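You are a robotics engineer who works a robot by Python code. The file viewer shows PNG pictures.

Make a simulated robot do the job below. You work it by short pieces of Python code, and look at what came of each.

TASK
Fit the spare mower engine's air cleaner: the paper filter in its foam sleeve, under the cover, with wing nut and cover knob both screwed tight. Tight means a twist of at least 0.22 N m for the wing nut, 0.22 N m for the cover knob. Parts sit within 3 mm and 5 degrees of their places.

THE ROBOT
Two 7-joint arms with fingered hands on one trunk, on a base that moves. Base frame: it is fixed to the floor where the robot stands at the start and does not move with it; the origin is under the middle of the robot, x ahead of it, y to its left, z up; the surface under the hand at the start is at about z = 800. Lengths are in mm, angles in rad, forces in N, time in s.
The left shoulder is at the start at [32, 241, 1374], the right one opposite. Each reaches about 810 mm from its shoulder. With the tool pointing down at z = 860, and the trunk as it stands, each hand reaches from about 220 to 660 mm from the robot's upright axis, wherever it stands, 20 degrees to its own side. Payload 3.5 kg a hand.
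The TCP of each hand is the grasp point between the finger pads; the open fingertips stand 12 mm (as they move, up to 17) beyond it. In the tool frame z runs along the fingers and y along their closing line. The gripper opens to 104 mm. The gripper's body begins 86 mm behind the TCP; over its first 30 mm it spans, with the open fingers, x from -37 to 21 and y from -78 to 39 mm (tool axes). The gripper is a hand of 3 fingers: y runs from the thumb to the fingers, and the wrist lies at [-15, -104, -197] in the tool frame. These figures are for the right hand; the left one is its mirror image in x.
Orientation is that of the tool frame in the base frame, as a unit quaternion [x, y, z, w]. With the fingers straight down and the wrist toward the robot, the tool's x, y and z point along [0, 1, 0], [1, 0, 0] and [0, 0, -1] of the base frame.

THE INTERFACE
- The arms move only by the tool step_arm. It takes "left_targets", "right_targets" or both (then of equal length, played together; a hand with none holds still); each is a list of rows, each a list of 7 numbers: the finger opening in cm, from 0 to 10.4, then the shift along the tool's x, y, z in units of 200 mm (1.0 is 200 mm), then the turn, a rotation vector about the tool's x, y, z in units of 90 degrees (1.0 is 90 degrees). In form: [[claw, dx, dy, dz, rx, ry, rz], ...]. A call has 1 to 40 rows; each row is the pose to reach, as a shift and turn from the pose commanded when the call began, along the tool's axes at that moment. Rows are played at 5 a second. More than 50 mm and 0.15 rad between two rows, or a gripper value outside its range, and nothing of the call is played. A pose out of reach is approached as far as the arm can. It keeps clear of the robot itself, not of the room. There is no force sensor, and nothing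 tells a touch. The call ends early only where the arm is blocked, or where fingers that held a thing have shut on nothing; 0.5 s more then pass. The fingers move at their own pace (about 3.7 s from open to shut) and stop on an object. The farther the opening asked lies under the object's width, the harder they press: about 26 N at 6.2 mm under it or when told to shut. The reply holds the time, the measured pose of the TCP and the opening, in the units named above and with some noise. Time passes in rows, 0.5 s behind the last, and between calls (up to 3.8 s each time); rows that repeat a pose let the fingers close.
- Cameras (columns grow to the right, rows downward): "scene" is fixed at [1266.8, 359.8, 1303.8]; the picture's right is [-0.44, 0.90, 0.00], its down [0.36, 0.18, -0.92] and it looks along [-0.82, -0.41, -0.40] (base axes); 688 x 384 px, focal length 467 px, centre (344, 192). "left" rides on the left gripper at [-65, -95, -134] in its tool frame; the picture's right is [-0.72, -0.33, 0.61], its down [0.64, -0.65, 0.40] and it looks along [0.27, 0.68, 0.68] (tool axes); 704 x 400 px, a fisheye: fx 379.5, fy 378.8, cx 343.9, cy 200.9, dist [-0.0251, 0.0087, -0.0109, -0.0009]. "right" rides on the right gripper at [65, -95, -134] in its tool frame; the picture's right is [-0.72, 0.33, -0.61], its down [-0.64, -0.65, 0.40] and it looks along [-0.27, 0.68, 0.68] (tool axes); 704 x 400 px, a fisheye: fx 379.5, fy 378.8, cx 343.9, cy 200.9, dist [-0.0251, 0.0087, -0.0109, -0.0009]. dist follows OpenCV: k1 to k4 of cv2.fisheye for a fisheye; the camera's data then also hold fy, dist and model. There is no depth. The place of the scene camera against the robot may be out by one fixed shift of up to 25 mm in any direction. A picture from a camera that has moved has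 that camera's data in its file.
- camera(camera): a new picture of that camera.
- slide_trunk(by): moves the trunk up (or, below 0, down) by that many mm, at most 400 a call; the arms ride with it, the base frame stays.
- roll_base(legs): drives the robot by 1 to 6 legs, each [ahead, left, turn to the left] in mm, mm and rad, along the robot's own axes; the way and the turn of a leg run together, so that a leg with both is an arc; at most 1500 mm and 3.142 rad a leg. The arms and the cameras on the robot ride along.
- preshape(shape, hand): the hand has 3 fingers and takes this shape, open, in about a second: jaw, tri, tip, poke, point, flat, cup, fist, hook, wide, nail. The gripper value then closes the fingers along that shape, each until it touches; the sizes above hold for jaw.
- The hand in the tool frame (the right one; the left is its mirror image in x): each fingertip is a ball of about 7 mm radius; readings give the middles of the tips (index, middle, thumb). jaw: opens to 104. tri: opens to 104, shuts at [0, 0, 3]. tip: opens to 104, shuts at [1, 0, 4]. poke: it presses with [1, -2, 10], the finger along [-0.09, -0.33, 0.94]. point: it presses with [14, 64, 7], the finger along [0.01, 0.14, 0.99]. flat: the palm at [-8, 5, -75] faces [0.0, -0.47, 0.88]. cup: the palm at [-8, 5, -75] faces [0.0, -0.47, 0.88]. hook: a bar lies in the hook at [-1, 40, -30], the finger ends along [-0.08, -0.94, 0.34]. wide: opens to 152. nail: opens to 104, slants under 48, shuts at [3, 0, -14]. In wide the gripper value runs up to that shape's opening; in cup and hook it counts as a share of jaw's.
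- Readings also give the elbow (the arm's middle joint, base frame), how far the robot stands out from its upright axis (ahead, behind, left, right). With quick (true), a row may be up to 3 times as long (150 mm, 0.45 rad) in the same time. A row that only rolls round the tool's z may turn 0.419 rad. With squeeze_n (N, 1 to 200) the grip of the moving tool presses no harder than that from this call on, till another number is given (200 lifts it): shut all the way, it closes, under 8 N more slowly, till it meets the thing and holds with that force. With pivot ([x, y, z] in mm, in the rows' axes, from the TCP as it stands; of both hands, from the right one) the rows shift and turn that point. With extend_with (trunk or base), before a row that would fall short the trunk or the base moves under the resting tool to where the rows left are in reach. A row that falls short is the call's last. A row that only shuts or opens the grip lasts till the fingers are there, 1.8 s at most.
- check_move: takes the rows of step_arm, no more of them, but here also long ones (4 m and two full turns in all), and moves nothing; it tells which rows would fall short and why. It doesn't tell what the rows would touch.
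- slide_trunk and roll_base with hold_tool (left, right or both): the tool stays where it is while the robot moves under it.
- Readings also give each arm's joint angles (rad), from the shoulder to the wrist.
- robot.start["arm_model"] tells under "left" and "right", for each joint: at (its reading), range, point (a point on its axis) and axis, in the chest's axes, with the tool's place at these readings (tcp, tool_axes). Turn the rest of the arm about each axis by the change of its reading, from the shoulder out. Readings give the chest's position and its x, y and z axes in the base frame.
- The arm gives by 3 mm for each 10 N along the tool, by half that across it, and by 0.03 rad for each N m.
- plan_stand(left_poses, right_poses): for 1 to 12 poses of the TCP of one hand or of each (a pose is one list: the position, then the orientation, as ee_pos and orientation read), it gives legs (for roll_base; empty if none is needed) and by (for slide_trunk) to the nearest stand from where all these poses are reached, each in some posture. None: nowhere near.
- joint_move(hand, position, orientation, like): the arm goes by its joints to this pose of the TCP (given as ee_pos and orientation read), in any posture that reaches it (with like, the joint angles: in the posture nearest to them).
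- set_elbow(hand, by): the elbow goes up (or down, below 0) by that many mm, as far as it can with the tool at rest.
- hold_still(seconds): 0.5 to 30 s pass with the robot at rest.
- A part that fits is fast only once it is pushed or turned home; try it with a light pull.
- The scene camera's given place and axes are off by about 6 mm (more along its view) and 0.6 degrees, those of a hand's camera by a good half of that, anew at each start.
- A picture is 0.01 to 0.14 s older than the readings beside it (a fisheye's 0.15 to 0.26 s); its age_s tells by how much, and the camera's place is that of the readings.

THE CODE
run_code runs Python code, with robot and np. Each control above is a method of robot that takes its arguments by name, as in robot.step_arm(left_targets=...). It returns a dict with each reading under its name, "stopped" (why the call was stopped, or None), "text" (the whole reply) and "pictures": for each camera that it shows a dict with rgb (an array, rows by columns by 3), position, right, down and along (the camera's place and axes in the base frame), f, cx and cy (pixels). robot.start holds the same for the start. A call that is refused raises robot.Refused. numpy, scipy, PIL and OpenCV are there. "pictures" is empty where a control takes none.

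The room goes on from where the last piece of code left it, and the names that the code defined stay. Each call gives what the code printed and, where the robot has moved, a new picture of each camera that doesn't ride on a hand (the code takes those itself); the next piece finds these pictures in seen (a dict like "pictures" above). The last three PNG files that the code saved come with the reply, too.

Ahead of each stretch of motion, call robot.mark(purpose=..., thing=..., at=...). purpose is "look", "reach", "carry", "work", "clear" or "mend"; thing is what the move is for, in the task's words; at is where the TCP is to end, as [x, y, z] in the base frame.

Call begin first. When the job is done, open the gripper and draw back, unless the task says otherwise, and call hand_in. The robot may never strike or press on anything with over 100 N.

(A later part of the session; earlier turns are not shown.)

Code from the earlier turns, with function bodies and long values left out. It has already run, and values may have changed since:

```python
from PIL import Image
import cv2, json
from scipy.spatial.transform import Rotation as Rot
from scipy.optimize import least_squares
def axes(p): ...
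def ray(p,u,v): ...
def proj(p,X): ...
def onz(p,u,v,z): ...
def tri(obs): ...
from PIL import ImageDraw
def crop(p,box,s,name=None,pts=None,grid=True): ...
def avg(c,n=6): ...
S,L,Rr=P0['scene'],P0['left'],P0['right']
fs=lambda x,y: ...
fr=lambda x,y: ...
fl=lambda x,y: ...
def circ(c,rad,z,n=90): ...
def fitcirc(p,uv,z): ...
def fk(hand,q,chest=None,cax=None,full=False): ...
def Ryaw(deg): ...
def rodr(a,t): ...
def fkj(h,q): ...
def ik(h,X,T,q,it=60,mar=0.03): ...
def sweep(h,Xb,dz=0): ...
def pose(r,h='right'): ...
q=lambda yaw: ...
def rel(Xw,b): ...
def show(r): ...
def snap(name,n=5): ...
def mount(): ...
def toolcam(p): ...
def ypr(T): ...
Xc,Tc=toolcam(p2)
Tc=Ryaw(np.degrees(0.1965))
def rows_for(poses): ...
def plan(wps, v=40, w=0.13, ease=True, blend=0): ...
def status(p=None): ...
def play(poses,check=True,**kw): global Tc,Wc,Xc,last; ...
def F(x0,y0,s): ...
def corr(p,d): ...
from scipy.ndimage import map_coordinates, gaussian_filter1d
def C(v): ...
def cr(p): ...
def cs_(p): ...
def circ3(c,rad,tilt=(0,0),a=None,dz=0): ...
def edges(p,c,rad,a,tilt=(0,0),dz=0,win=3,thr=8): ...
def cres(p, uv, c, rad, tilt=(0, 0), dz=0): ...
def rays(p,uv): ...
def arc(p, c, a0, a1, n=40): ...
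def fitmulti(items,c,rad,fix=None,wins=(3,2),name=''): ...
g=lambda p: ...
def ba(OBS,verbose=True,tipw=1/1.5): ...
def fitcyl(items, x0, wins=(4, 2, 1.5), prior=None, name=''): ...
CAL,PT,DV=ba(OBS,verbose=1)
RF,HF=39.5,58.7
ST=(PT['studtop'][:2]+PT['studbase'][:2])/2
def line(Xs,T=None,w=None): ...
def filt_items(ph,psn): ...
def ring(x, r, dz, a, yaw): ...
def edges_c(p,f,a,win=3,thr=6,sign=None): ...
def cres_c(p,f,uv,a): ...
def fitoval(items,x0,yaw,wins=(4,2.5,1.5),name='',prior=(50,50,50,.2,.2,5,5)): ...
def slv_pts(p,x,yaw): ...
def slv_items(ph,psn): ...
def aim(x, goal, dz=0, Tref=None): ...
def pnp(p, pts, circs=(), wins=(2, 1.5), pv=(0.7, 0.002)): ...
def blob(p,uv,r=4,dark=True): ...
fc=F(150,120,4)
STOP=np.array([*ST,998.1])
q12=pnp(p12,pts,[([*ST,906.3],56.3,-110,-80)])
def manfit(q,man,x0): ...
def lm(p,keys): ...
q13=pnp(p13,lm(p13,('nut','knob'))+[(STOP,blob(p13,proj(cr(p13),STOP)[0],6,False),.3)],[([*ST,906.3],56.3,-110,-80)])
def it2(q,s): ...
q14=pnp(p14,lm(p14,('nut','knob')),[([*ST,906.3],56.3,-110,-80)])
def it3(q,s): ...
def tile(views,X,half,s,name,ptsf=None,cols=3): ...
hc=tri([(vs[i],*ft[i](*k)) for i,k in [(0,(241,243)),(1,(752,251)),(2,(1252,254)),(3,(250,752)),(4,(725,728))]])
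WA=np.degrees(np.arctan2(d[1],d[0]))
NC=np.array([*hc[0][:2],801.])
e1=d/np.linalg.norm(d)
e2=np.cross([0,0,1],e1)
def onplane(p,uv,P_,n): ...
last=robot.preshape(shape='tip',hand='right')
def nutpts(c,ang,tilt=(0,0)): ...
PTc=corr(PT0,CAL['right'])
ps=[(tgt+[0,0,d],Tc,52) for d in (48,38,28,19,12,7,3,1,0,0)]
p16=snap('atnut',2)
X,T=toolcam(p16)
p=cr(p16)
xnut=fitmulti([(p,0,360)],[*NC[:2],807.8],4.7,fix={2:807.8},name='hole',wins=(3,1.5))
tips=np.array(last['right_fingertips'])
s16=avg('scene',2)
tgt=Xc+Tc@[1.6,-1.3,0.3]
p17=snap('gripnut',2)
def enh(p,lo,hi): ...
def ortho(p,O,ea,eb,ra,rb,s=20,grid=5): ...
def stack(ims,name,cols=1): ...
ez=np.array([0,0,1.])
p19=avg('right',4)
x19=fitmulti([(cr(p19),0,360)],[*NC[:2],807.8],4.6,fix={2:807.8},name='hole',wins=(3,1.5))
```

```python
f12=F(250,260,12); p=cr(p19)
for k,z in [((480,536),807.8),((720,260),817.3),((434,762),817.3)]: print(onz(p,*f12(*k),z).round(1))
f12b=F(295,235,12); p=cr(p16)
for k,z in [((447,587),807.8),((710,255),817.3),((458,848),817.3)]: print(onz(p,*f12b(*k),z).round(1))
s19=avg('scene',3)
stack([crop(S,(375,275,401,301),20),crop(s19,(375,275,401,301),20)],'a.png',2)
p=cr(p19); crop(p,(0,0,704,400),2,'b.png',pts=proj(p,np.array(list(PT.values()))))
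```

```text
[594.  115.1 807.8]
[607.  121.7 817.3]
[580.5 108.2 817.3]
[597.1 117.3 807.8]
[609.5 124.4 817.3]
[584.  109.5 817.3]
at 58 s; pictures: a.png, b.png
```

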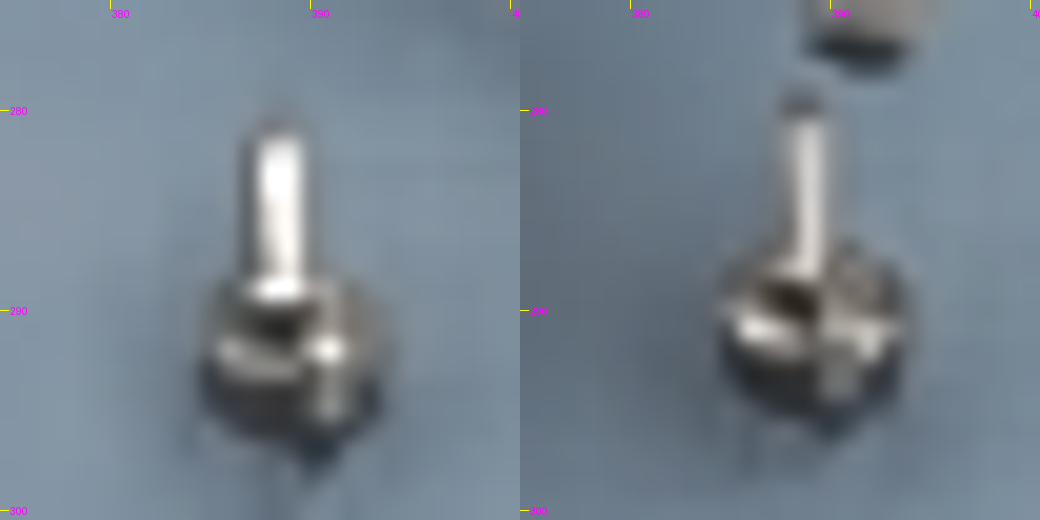

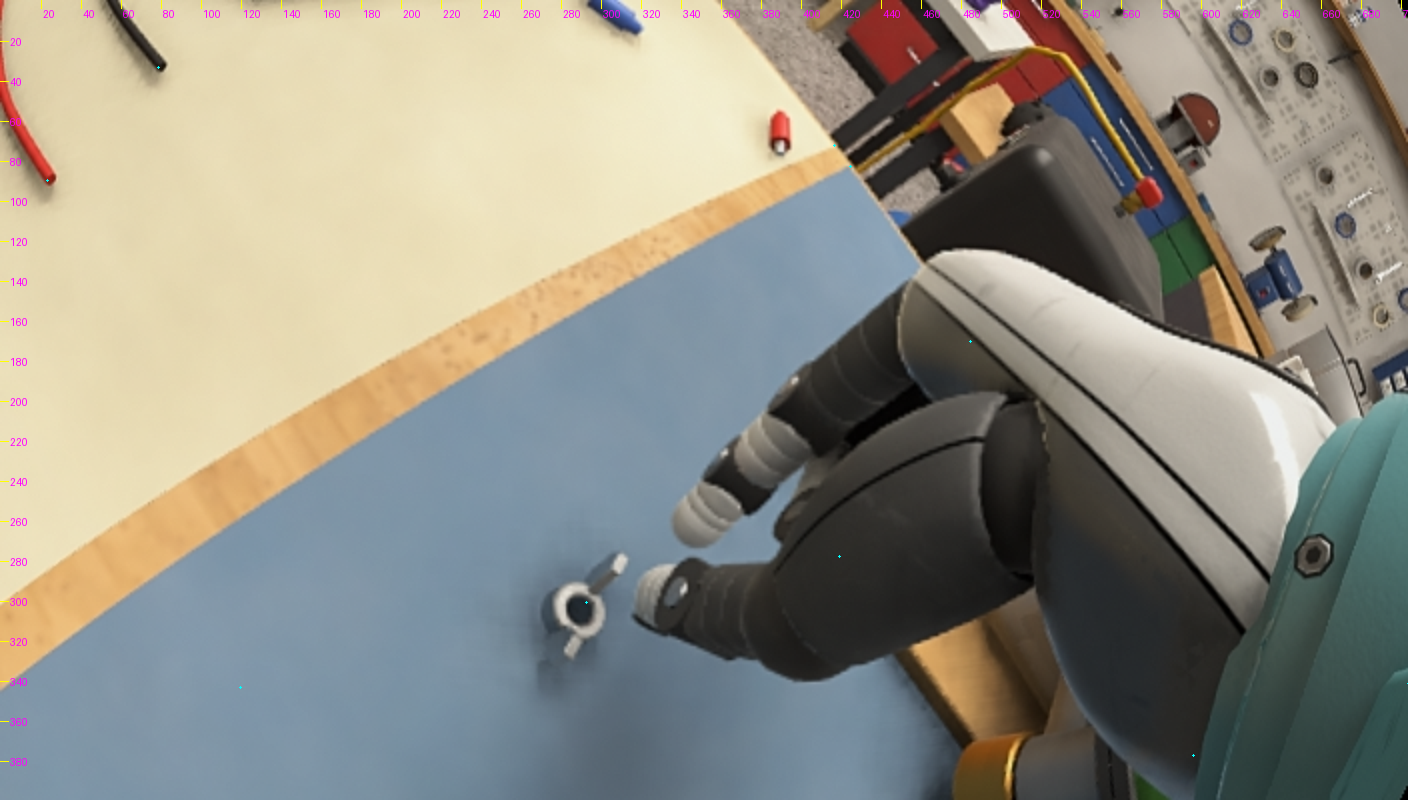

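```python
Xe,Te=pose(last); X,T=toolcam(p19); Xc=(Xe+X)/2; Tc=Rot.from_matrix([Te,T]).mean().as_matrix(); Wc=0
NC=np.array([594.1,114.8,801.]); WA=27.2; e1=np.array([np.cos(np.radians(WA)),np.sin(np.radians(WA)),0]); e2=np.cross(ez,e1)
tgt=NC+14*e1+[0,0,14]
robot.mark(purpose='mend',thing='wing nut',at=tgt.tolist())
ps=plan([(tgt+[0,0,26],Ryaw(WA+86),20),(tgt+[0,0,18],Ryaw(WA+90),20)],v=12,w=0.14,ease=False)+line([tgt+[0,0,d] for d in (10,4,0,0)],Ryaw(WA+90),20)
play(ps,squeeze_n=7)
p20=snap('atwing',2); status(p20)
X,T=toolcam(p20); p=cr(p20); tips=np.array(last['right_fingertips'])
crop(p,(260,200,420,360),8,'a.png',pts=np.vstack([proj(p,nutpts(NC,WA)),proj(PTc,np.linspace(tips[0],tips[2],21))]))
s20=avg('scene',2); crop(s20,(365,265,415,315),16,'b.png')
```

```text
t 61.0 cmd [606.6 121.2 815. ] [117.2   0.   -0. ] | cam-tool [606.3 122.1 816. ] [ 1.1736e+02 -9.0000e-02  6.0000e-02] | ee [606.1, 121.8, 814.8] w 17.2 [[0.0, 17.2, 4.6], [-8.7, -3.8, -47.5], [0.2, -18.0, 2.3]] q [0.698, 0.398, -1.059, 1.253, 1.403, -1.14, -1.344]
at 61 s; pictures: scene, a.png, b.png
```

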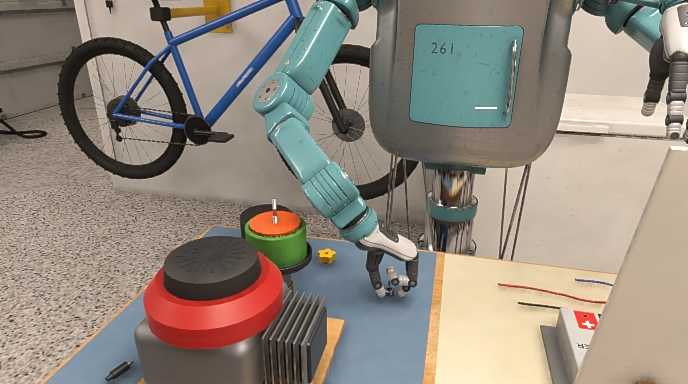

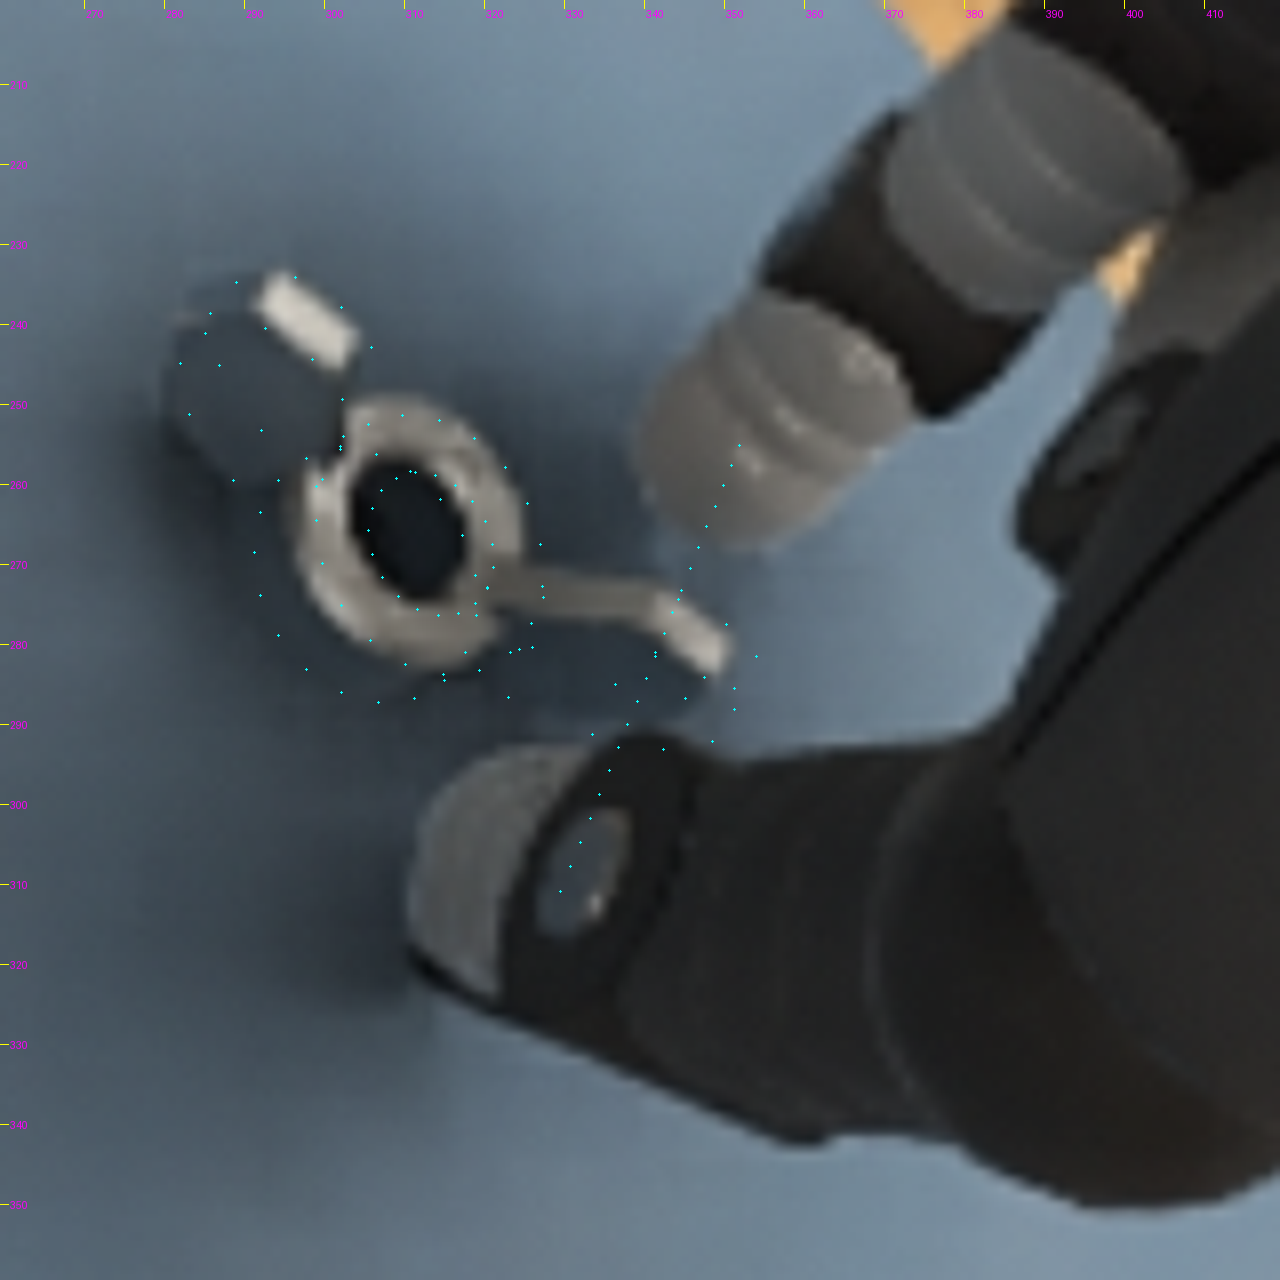

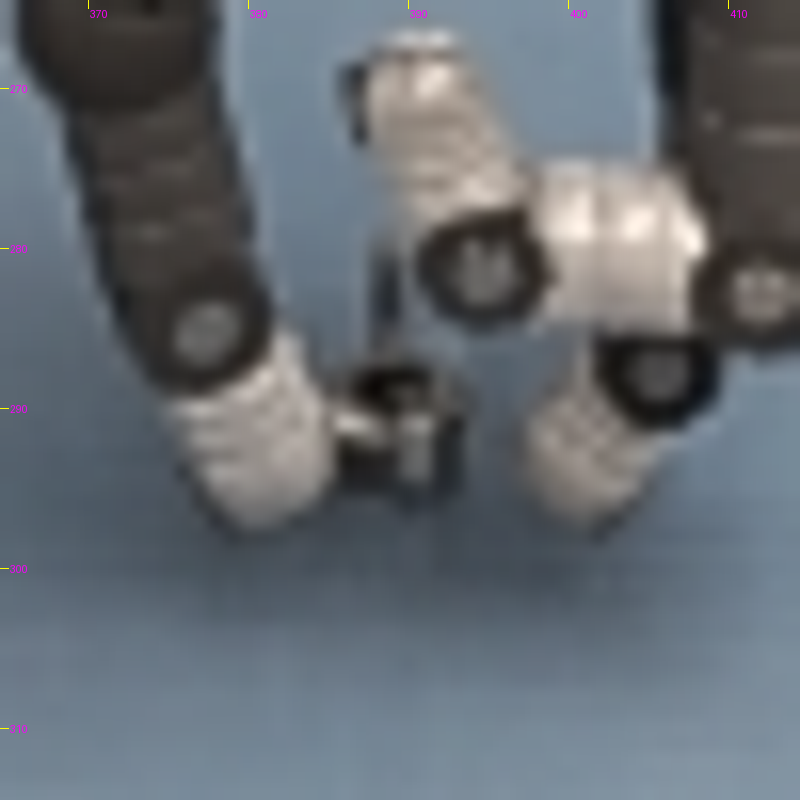

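```python
tgt=Xc+Tc@[1.2,0,0]
play([(tgt,Tc,20),(tgt,Tc,0)],squeeze_n=7)
p21=snap('gripwing',2); status(p21)
crop(p21,(260,200,400,340),6,'a.png')
if last['right_width']<6:
    b=Xc.copy(); play(line([b+[0,0,d] for d in (2,4,6,6)]))
    p22=snap('wingup',2); status(p22); crop(p22,(260,200,400,340),6,'b.png')
    s22=avg('scene',2); crop(s22,(365,265,415,315),16,'c.png')
```

```text
t 62.3 cmd [605.5 120.7 815. ] [117.2   0.   -0. ] | cam-tool [604.3 120.1 816.1] [ 1.1725e+02 -1.0000e-02  7.0000e-02] | ee [606.3, 121.0, 813.8] w 0.0 [[0.7, 5.6, 4.1], [-7.8, -2.8, -48.3], [-0.8, -8.2, 3.0]] q [0.695, 0.403, -1.059, 1.262, 1.401, -1.138, -1.34]
t 63.3 cmd [605.5 120.7 821. ] [117.2   0.   -0. ] | cam-tool [604.8 120.6 821.8] [ 1.1722e+02 -1.4000e-01  1.0000e-02] | ee [604.2, 120.0, 821.1] w 0.2 [[1.0, 4.7, 3.7], [-8.5, -3.2, -57.2], [-0.8, -8.2, 3.0]] q [0.698, 0.414, -1.058, 1.286, 1.401, -1.145, -1.323]
at 63 s; pictures: scene, a.png, b.png, c.png
```

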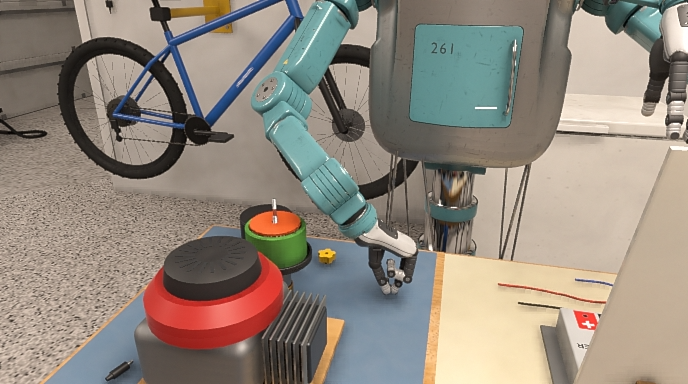

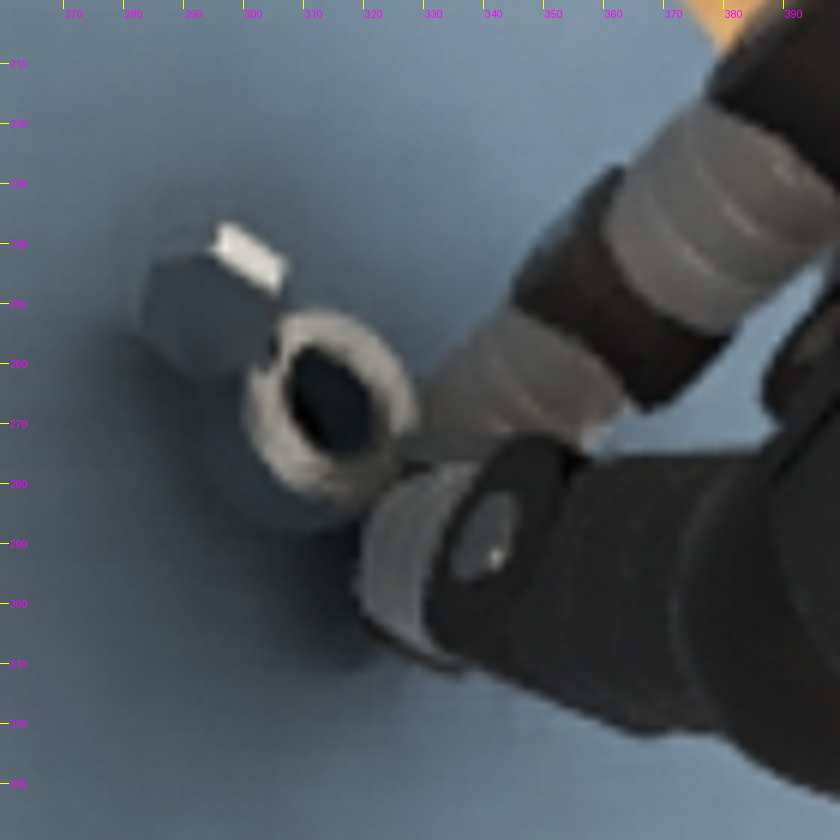

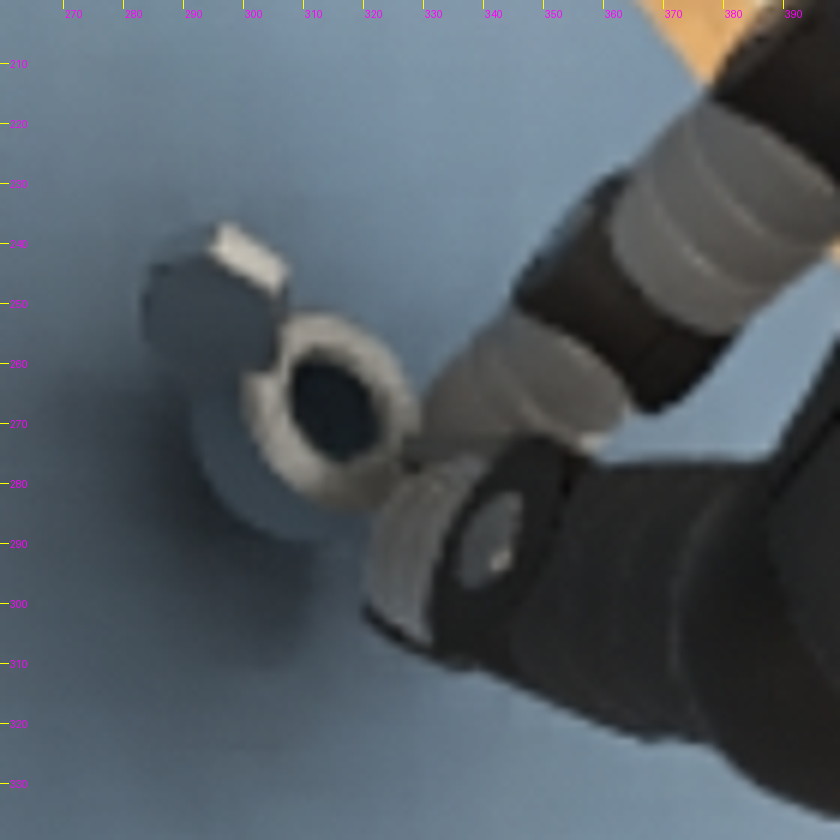

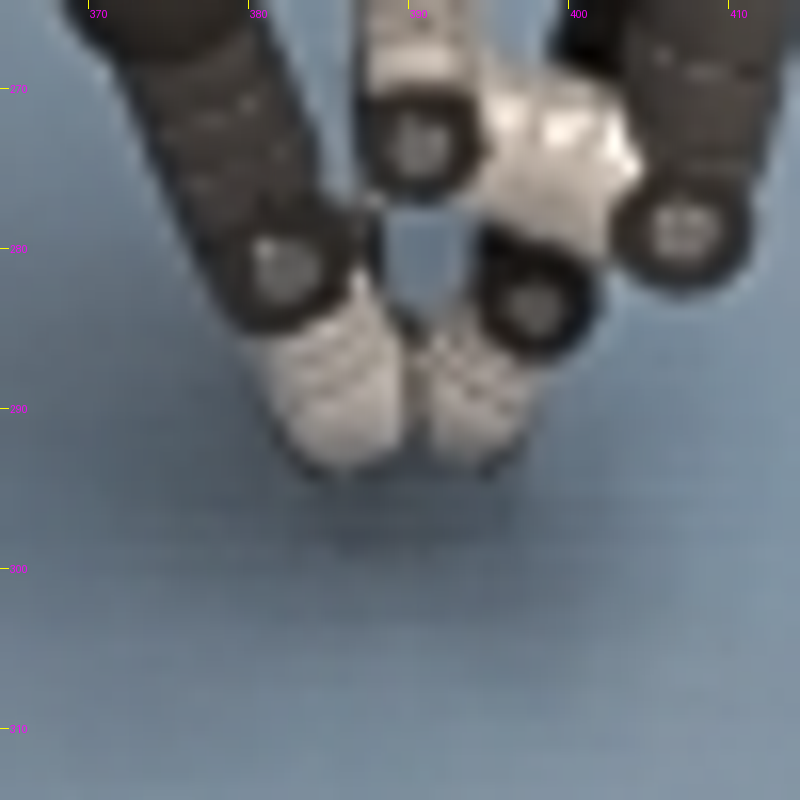

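```python
Mt,MR,ts,rs=mount()
PT0=dict(position=Mt,right=MR[:,0],down=MR[:,1],along=MR[:,2],**{k:Rr[k] for k in['f','fy','cx','cy','dist','model']})
PTc=corr(PT0,CAL['right'])
FL=np.diag([-1.,1,-1])  # 'upright tool frame': z up
def upr(p):
    q=dict(PTc); q['rgb']=p['rgb']
    for k in('position','right','down','along'): q[k]=FL@PTc[k]
    return q
def nutfit(p,uvhole,uvwing,z0,name):
    q=upr(p); c=onz(q,*uvhole,z0)
    x=fitcyl([(q,4.45,0,0,360),(q,4.45,0,10,370),(q,7.8,0,-20,90),(q,7.8,0,150,280),(q,7.8,0,-15,95),(q,7.8,0,155,275)],[*c,0,0],wins=(2,1.5),prior=[9,9,.02,.5,.5],name=name)
    Rm=Rot.from_rotvec([x[3],x[4],0]).as_matrix(); w=onplane(q,uvwing,x[:3]+9.5*Rm[:,2],Rm[:,2])-x[:3]
    print('  wing',w.round(1),np.linalg.norm((Rm.T@w)[:2]).round(2)); return x
n20=nutfit(p20,(310.5,265),(298,239.4),-7.3,'table'); n21=nutfit(p21,(314.5,266.3),(301,241.7),-7.3,'pinched'); n22=nutfit(p22,(314.9,266.6),(301.2,241.9),-7.4,'up')
NT=FL@n22[:3]; print(NT)
def nutpose(yaw,ztop,dxy=(0,0)):
    T=Ryaw(yaw); return np.array([*(ST+dxy),ztop])-T@NT,T,0
for y0 in (150,130):
    ps=plan([(Xc+[0,0,60],Tc,0),([665,30,1020],Ryaw(y0-10),0),nutpose(y0,1040),nutpose(y0,1029)],v=36,blend=.8)
    ps2=ps+[nutpose(y0,978)]+[nutpose(y,975) for y in range(y0-15,-91,-15)]
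    print(y0,len(ps),robot.check_move(right_targets=rows_for(ps2))['text'])
```

```text
table [-16.3   -1.23  -7.3 ] tilt [5.7  2.47] [(30, 0.55, 0.58), (30, 0.54, 0.59), (17, -0.22, 0.27), (19, -0.2, 0.2), (15, -0.15, 0.15), (19, -0.11, 0.2)]
  wing [-14.8  -0.3  10.2] 15.19
pinched [-14.16  -0.45  -7.3 ] tilt [ 1.51 -4.54] [(27, 0.44, 0.78), (26, 0.4, 0.76), (14, -0.38, 0.53), (19, 0.03, 0.15), (13, -0.38, 0.62), (19, -0.05, 0.13)]
  wing [-14.6   0.3   8.4] 13.91
up [-13.71  -0.4   -7.4 ] tilt [-1.09 -6.02] [(28, 0.41, 0.58), (29, 0.38, 0.59), (12, -0.37, 0.5), (19, -0.08, 0.24), (13, -0.5, 0.52), (19, -0.07, 0.28)]
  wing [-14.8   0.6   8. ] 13.87
[13.71270571 -0.40314463  7.39969491]
150 11 right hand would fall short: row 27, 28 (row 27: joint 7 at its end (1 is at the shoulder); short by 1.0 mm and 0.942 rad; another posture of the arm reaches the last pose; with extend_with the robot looks for a place from which the rows are in reach)
right fingertips at the last pose, as now bent (base frame): [[696.0, -45.0, 979.0], [687.0, -37.0, 1040.0], [695.0, -32.0, 980.0]]
130 11 right hand would fall short: row 25, 26 (row 25: joint 7 at its end (1 is at the shoulder); short by 1.0 mm and 1.134 rad; another posture of the arm reaches the last pose; with extend_with the robot looks for a place from which the rows are in reach)
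right fingertips at the last pose, as now bent (base frame): [[697.0, -47.0, 979.0], [687.0, -41.0, 1040.0], [694.0, -34.0, 980.0]]
at 63 s; pictures: scene
```

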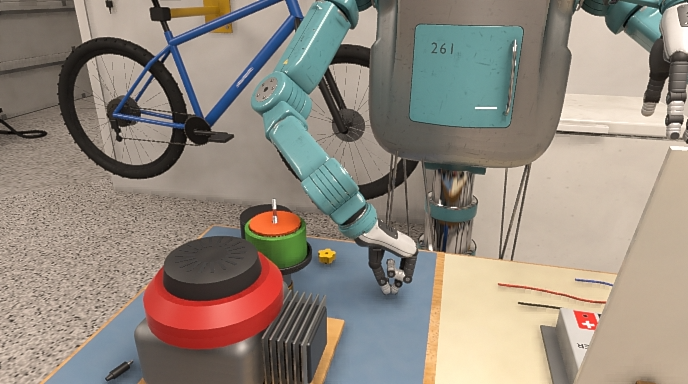

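```python
from scipy.ndimage import gaussian_filter
p22=avg('right',6)
q20=upr(p20); c20=onz(q20,310.5,265.3,-7.3); w20=onz(q20,298,239.4,-7.3+9.5)-c20; a20=np.arctan2(w20[1],w20[0]); print(c20,w20,np.degrees(a20))
R20=Rot.from_euler('z',a20).as_matrix()
gx,gy=np.meshgrid(np.arange(-9,9.1,.3),np.arange(-9,9.1,.3)); rr=np.hypot(gx,gy); an=np.degrees(np.arctan2(gy,gx))
m1=(rr>3)&(rr<6)&(np.abs(an+15)>40); m2=(rr>6.6)&(rr<9)&(((an>25)&(an<125))|((an<-45)&(an>-130)))
REG=[np.c_[gx[m],gy[m],0*gx[m]] for m in(m1,m2)]
gx,gy=np.meshgrid(np.arange(10.5,19,.25),np.arange(-3,3.1,.25)); REG.append(np.c_[gx.ravel(),gy.ravel(),np.full(gx.size,9.5)])
def samp(img,uv): return map_coordinates(img,[uv[:,1],uv[:,0]],order=1)
G20=gaussian_filter(g(p20),.7); REF=[samp(G20,proj(q20,c20+P_@R20.T)) for P_ in REG]
nz=lambda a:(a-a.mean())/a.std()
def nuttrack(p,c0,rv0=(0,0,0),name=''):
    q=upr(p); x=np.r_[c0,rv0]; rd=(c0-q['position']); rd/=np.linalg.norm(rd)
    for sg in (1.5,.7):
        G=gaussian_filter(g(p),sg); Gr=gaussian_filter(g(p20),sg); RF_=[nz(samp(Gr,proj(q20,c20+P_@R20.T))) for P_ in REG]
        def res(y):
            Rm=Rot.from_rotvec(y[3:]).as_matrix()@R20
            return np.concatenate([(nz(samp(G,proj(q,y[:3]+P_@Rm.T)))-r)/np.sqrt(len(r)) for P_,r in zip(REG,RF_)]+[[(y[:3]-c0)@rd*.2]])
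        s=least_squares(res,x,x_scale=[1,1,1,.05,.05,.05],diff_step=None,jac=lambda y:np.array([(res(y+d)-res(y-d))/(2*d.sum()) for d in np.diag([.05]*3+[.003]*3)]).T); x=s.x
    print(name,x[:3].round(2),np.degrees(x[3:]).round(1),'cost',round(s.cost,3)); return x
t21=nuttrack(p21,onz(q20,314.5,266.3,-7.0),name='pinched'); t22=nuttrack(p22,onz(q20,314.9,266.8,-7.1),name='up')
def nutov(x): return x[:3]+(nutpts([0,0,-7],0))@(Rot.from_rotvec(x[3:]).as_matrix()@R20).T
stack([crop(enh(p20,20,190),(272,225,342,295),11,pts=proj(q20,nutov(np.r_[c20,0,0,0]))),crop(enh(p22,20,190),(276,227,346,297),11,pts=proj(q20,nutov(t22)))],'a.png',2)
```

```text
[-16.43094139  -1.14582379  -7.3       ] [-14.41492019   0.13032748   9.5       ] 179.48199429288212
pinched [-14.43  -0.32  -7.01] [ 0.9 -1.2  2.6] cost 0.2
up [-14.02  -0.26  -7.13] [-1.5 -2.7  2.8] cost 0.298
at 63 s; pictures: a.png
```

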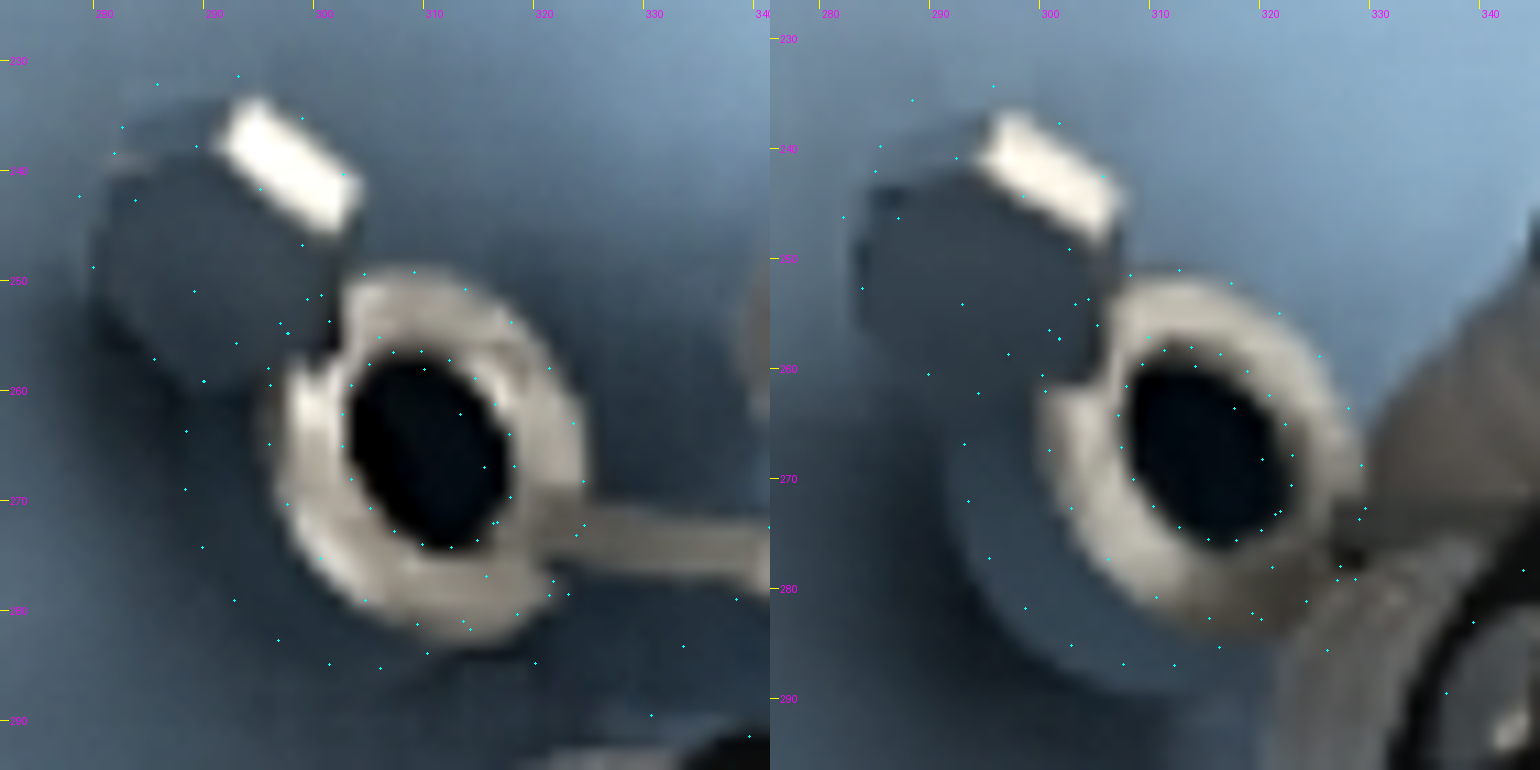

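```python
def nutpose(t,yaw,ztop,dxy=(0,0),k=1.0):
    # hand pose that puts the hub's top centre on the stud axis, nut level
    Rn=Rot.from_rotvec([t[3]*k,t[4]*k,0]).as_matrix()
    T=Ryaw(yaw)@FL@Rn.T@FL
    return np.array([*(ST+dxy),ztop])-T@FL@t[:3],T,0
robot.mark(purpose='carry',thing='wing nut',at=nutpose(t22,150,978)[0].tolist())
ps=line([Xc+[0,0,8]]); X0_=Xc.copy(); Xc=Xc+[0,0,8]
ps+=plan([(Xc+[0,0,60],Tc,0),([660,35,1020],Ryaw(140),0),nutpose(t22,150,1038),nutpose(t22,150,1028)],v=30,blend=.8); Xc=X0_
ps+=ps[-1:]
play(ps)
p23=snap('nuthover',3); s23=avg('scene',3); status(p23)
t23=nuttrack(p23,t22[:3],t22[3:],name='hover')
p=cr(p23); crop(p,(200,200,400,360),7,'a.png',pts=np.vstack([proj(upr(p23),nutov(t23)),proj(p,[[*ST,z] for z in(959.5,970.3,982.2,998.1)]),proj(p,circ3([*ST,959.5],RF))]))
crop(cs_(s23),(235,140,315,240),10,'b.png',pts=proj(cs_(s23),nutpts([*ST,1021],60)))
crop(p,(0,0,704,400),2,'c.png',pts=proj(p,np.array(list(PT.values()))))
```

```text
t 66.5 cmd [ 716.2  -26.9 1034.5] [150.04   2.69  -1.58] | cam-tool [ 716.7  -24.5 1033.8] [149.77   2.41  -1.52] | ee [715.9, -26.9, 1033.7] w 0.2 [[1.0, 4.7, 3.7], [-7.4, -3.1, -57.5], [-0.8, -8.2, 3.0]] q [1.309, 0.539, -1.21, 0.956, 1.838, -1.888, -1.936]
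hover [-14.11  -1.02  -8.04] [-4.7  0.1  1.9] cost 1.014
at 67 s; pictures: scene, a.png, b.png, c.png
```

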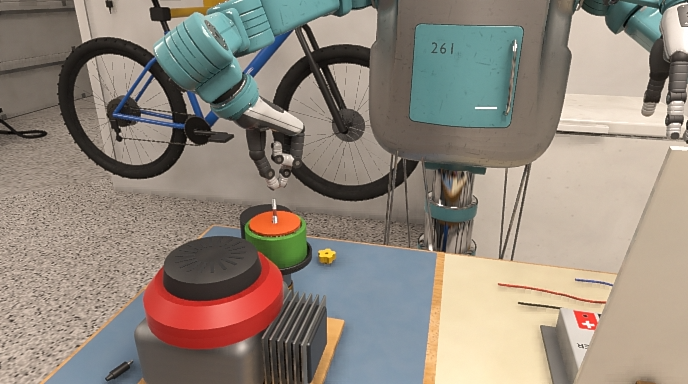

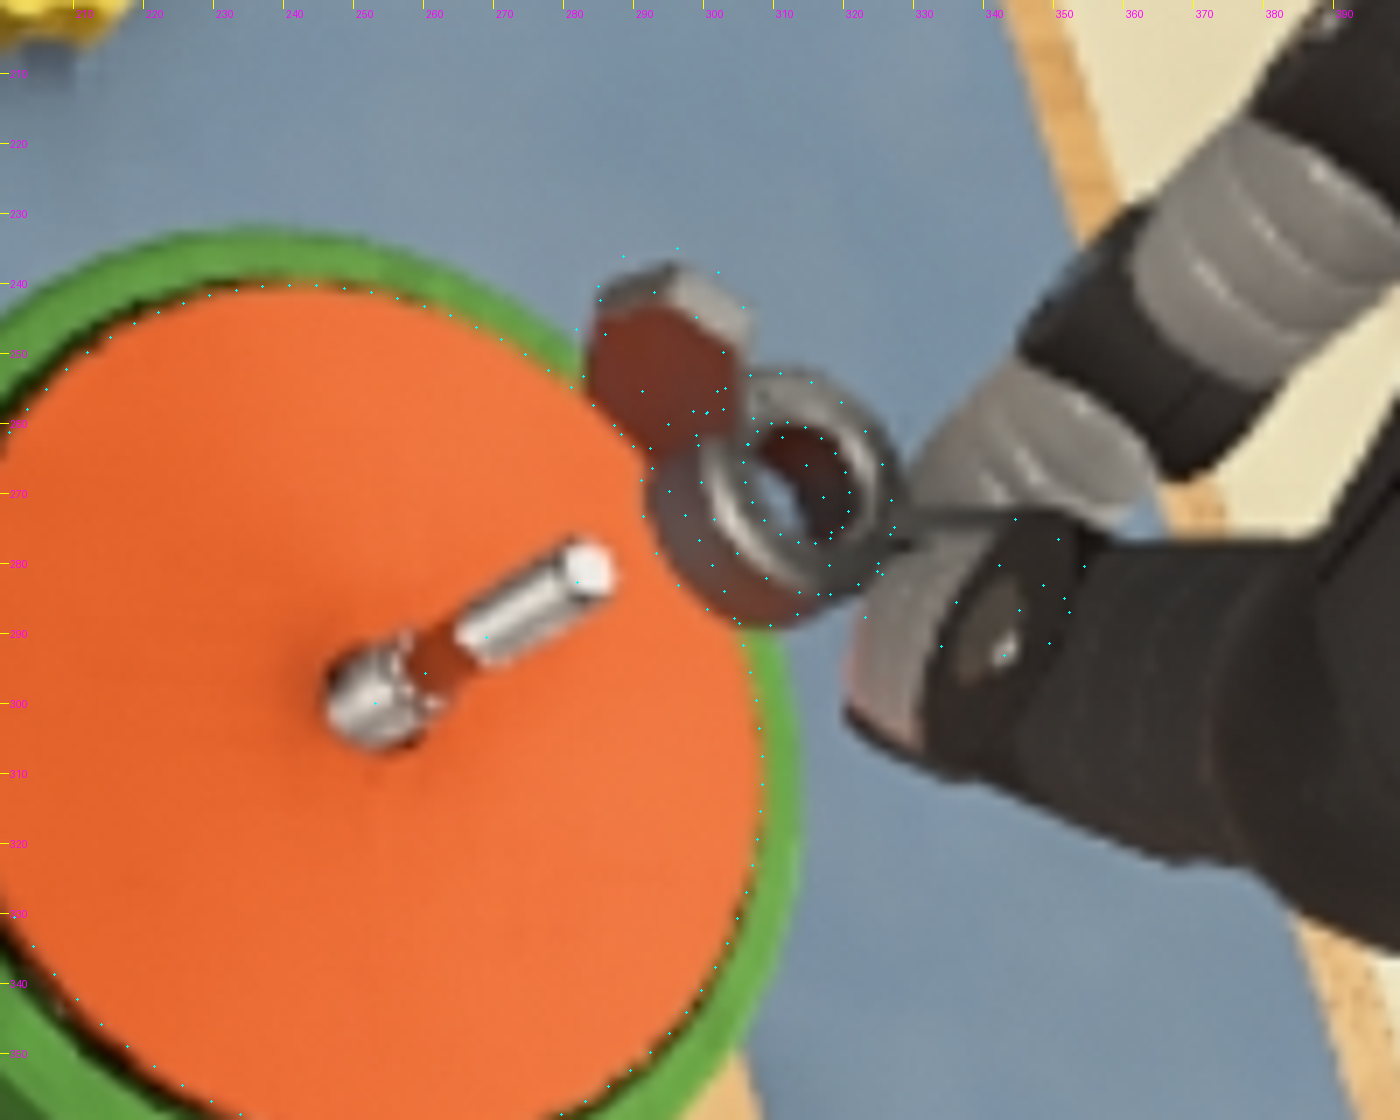

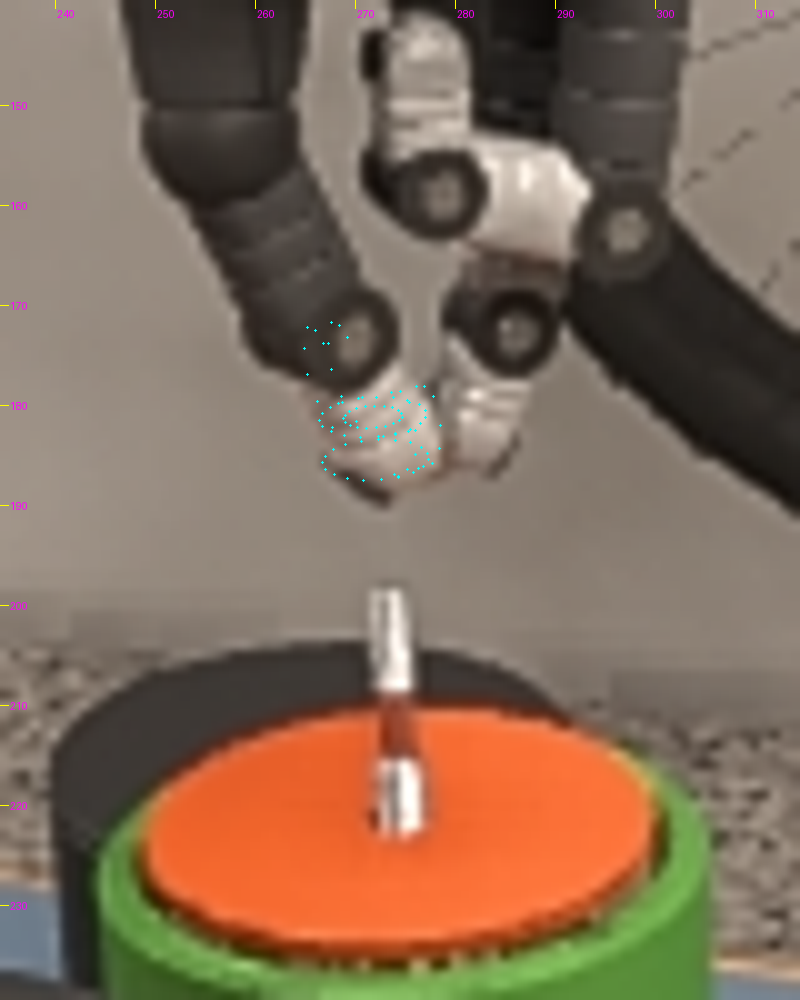

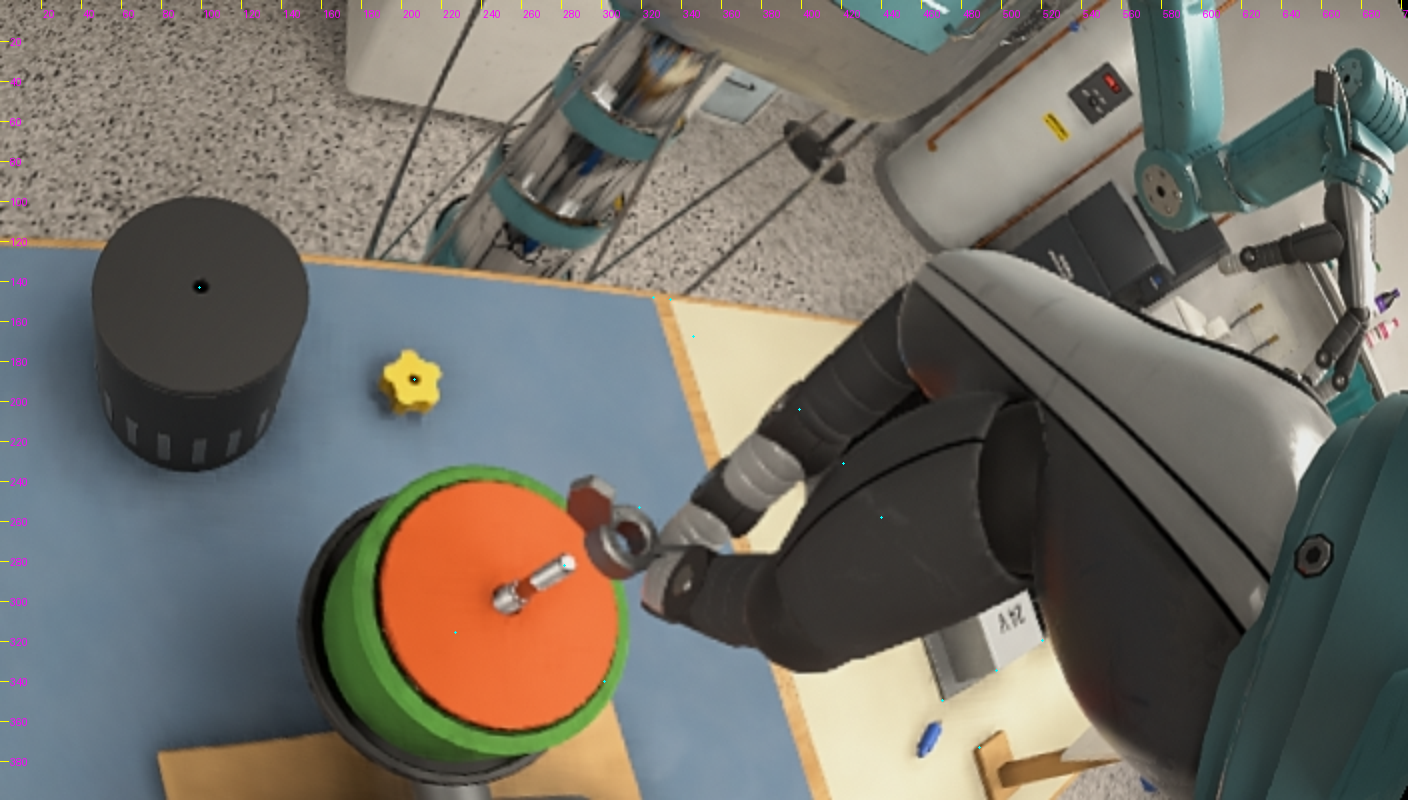

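```python
f7=F(200,200,7)
q23=pnp(p23,lm(p23,('knob','cover'))+[(STOP+[0,0,.3],np.array(f7(590,567)),.3)],[([*ST,906.3],56.3,-110,-80)])
def toolq(q):
    T=axes(q)@axes(PTc).T; return q['position']-T@PTc['position'],T
X,T=toolq(q23); print(X.round(1),ypr(T),(X-Xc).round(1))
nt=t22.copy(); nt[:3]=onz(q20,*f7(808,480),-7.1); print(nt[:3],t22[:3])
nt[:3]=(nt[:3]+t22[:3])/2
nw=X+T@FL@nt[:3]; print('nut top',nw.round(2),'offset',(ST-nw[:2]).round(2))
print(tri([(q23,*f7(590,567)),(q12,*fc(733,681)),(q13,*fc(845,643)),(C('S'),273.35,199),(C('R0'),296.7,99.8)]))
tips=np.array(last['right_fingertips'])@T.T+X
crop(cs_(s23),(255,160,300,205),20,'b.png',pts=np.vstack([proj(cs_(s23),nutpts(nw-[0,0,7],62)),proj(cs_(s23),tips)]))
```

```text
pnp [ 1.18 -0.65 -0.41] [0.02 0.01 0.11] [[0.4, -0.6], [-0.1, -0.2], [-0.1, 0.1]] [0.04]
[ 717.8  -25.2 1033.4] [149.7    2.49  -1.56] [ 1.6  1.7 -1.1]
[-13.89429184  -0.9436457   -7.1       ] [-14.02487645  -0.25565325  -7.13470331]
nut top [ 710.96  -37.73 1026.93] offset [-1.92 -1.64]
(array([708.78172987, -39.22803676, 998.14412824]), [0.1, 0.3, 0.2, 0.4, 0.4])
at 67 s; pictures: b.png
```

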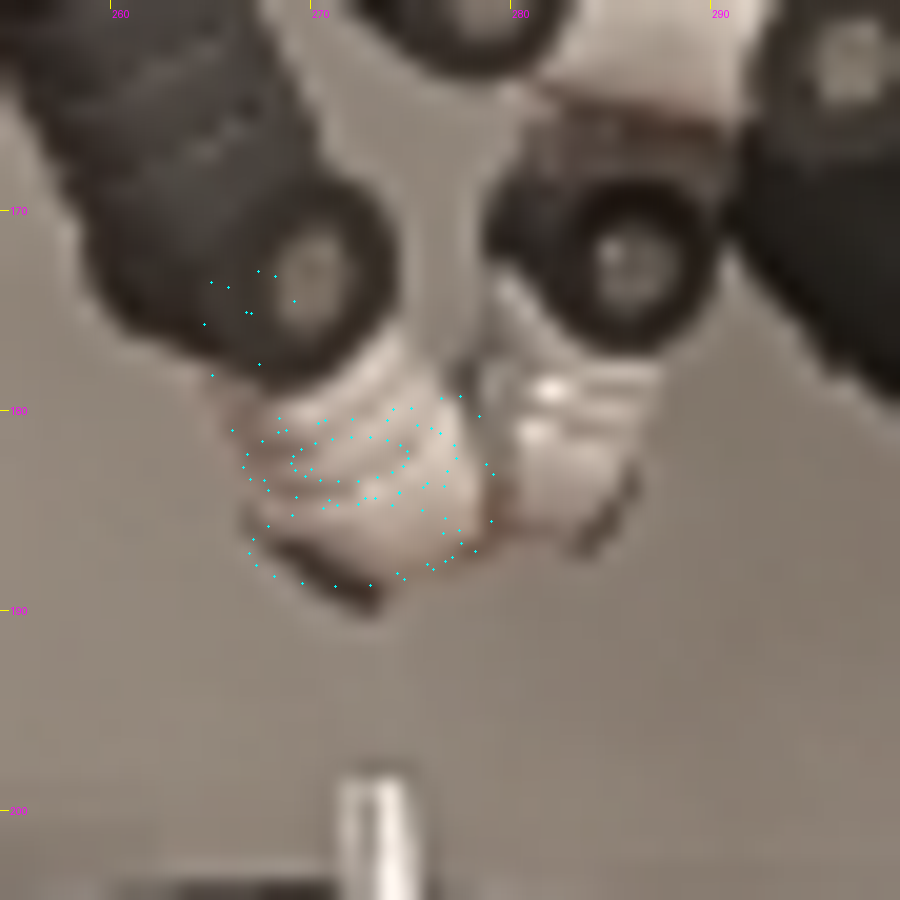

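```python
ST=np.array([708.9,-39.3]); STOP=np.array([*ST,998.2])
b=Xc+[*(ST-nw[:2]),0]
play(line([b+[0,0,-d] for d in (4,10,15,19,21.5,23.5,25,25)]))
p24=snap('nuttip',3); status(p24)
q24=pnp(p24,lm(p24,('knob','cover')),[([*ST,906.3],56.3,-110,-80)])
X,T=toolq(q24); nw=X+T@FL@nt[:3]; print('nut top',nw.round(2),'offset',(ST-nw[:2]).round(2))
p=q24; crop(p,(250,220,360,310),12,'a.png',pts=np.vstack([proj(p,[[*ST,z] for z in(959.5,970.3,982.2,998.1)])]))
```

```text
t 68.4 cmd [ 714.1  -28.5 1009.5] [150.04   2.69  -1.58] | cam-tool [ 714.6  -27.7 1009.6] [150.19   2.39  -1.51] | ee [714.0, -28.5, 1010.0] w 0.2 [[1.0, 4.7, 3.7], [-7.4, -3.1, -57.5], [-0.8, -8.2, 3.0]] q [1.269, 0.536, -1.215, 0.941, 1.812, -1.861, -1.976]
pnp [0.04 0.54 0.3 ] [-0.06  0.12  0.04] [[0.2, 0.4], [0.1, -0.3]] [-0.0]
nut top [ 708.07  -39.47 1003.48] offset [0.83 0.17]
at 68 s; pictures: scene, a.png
```

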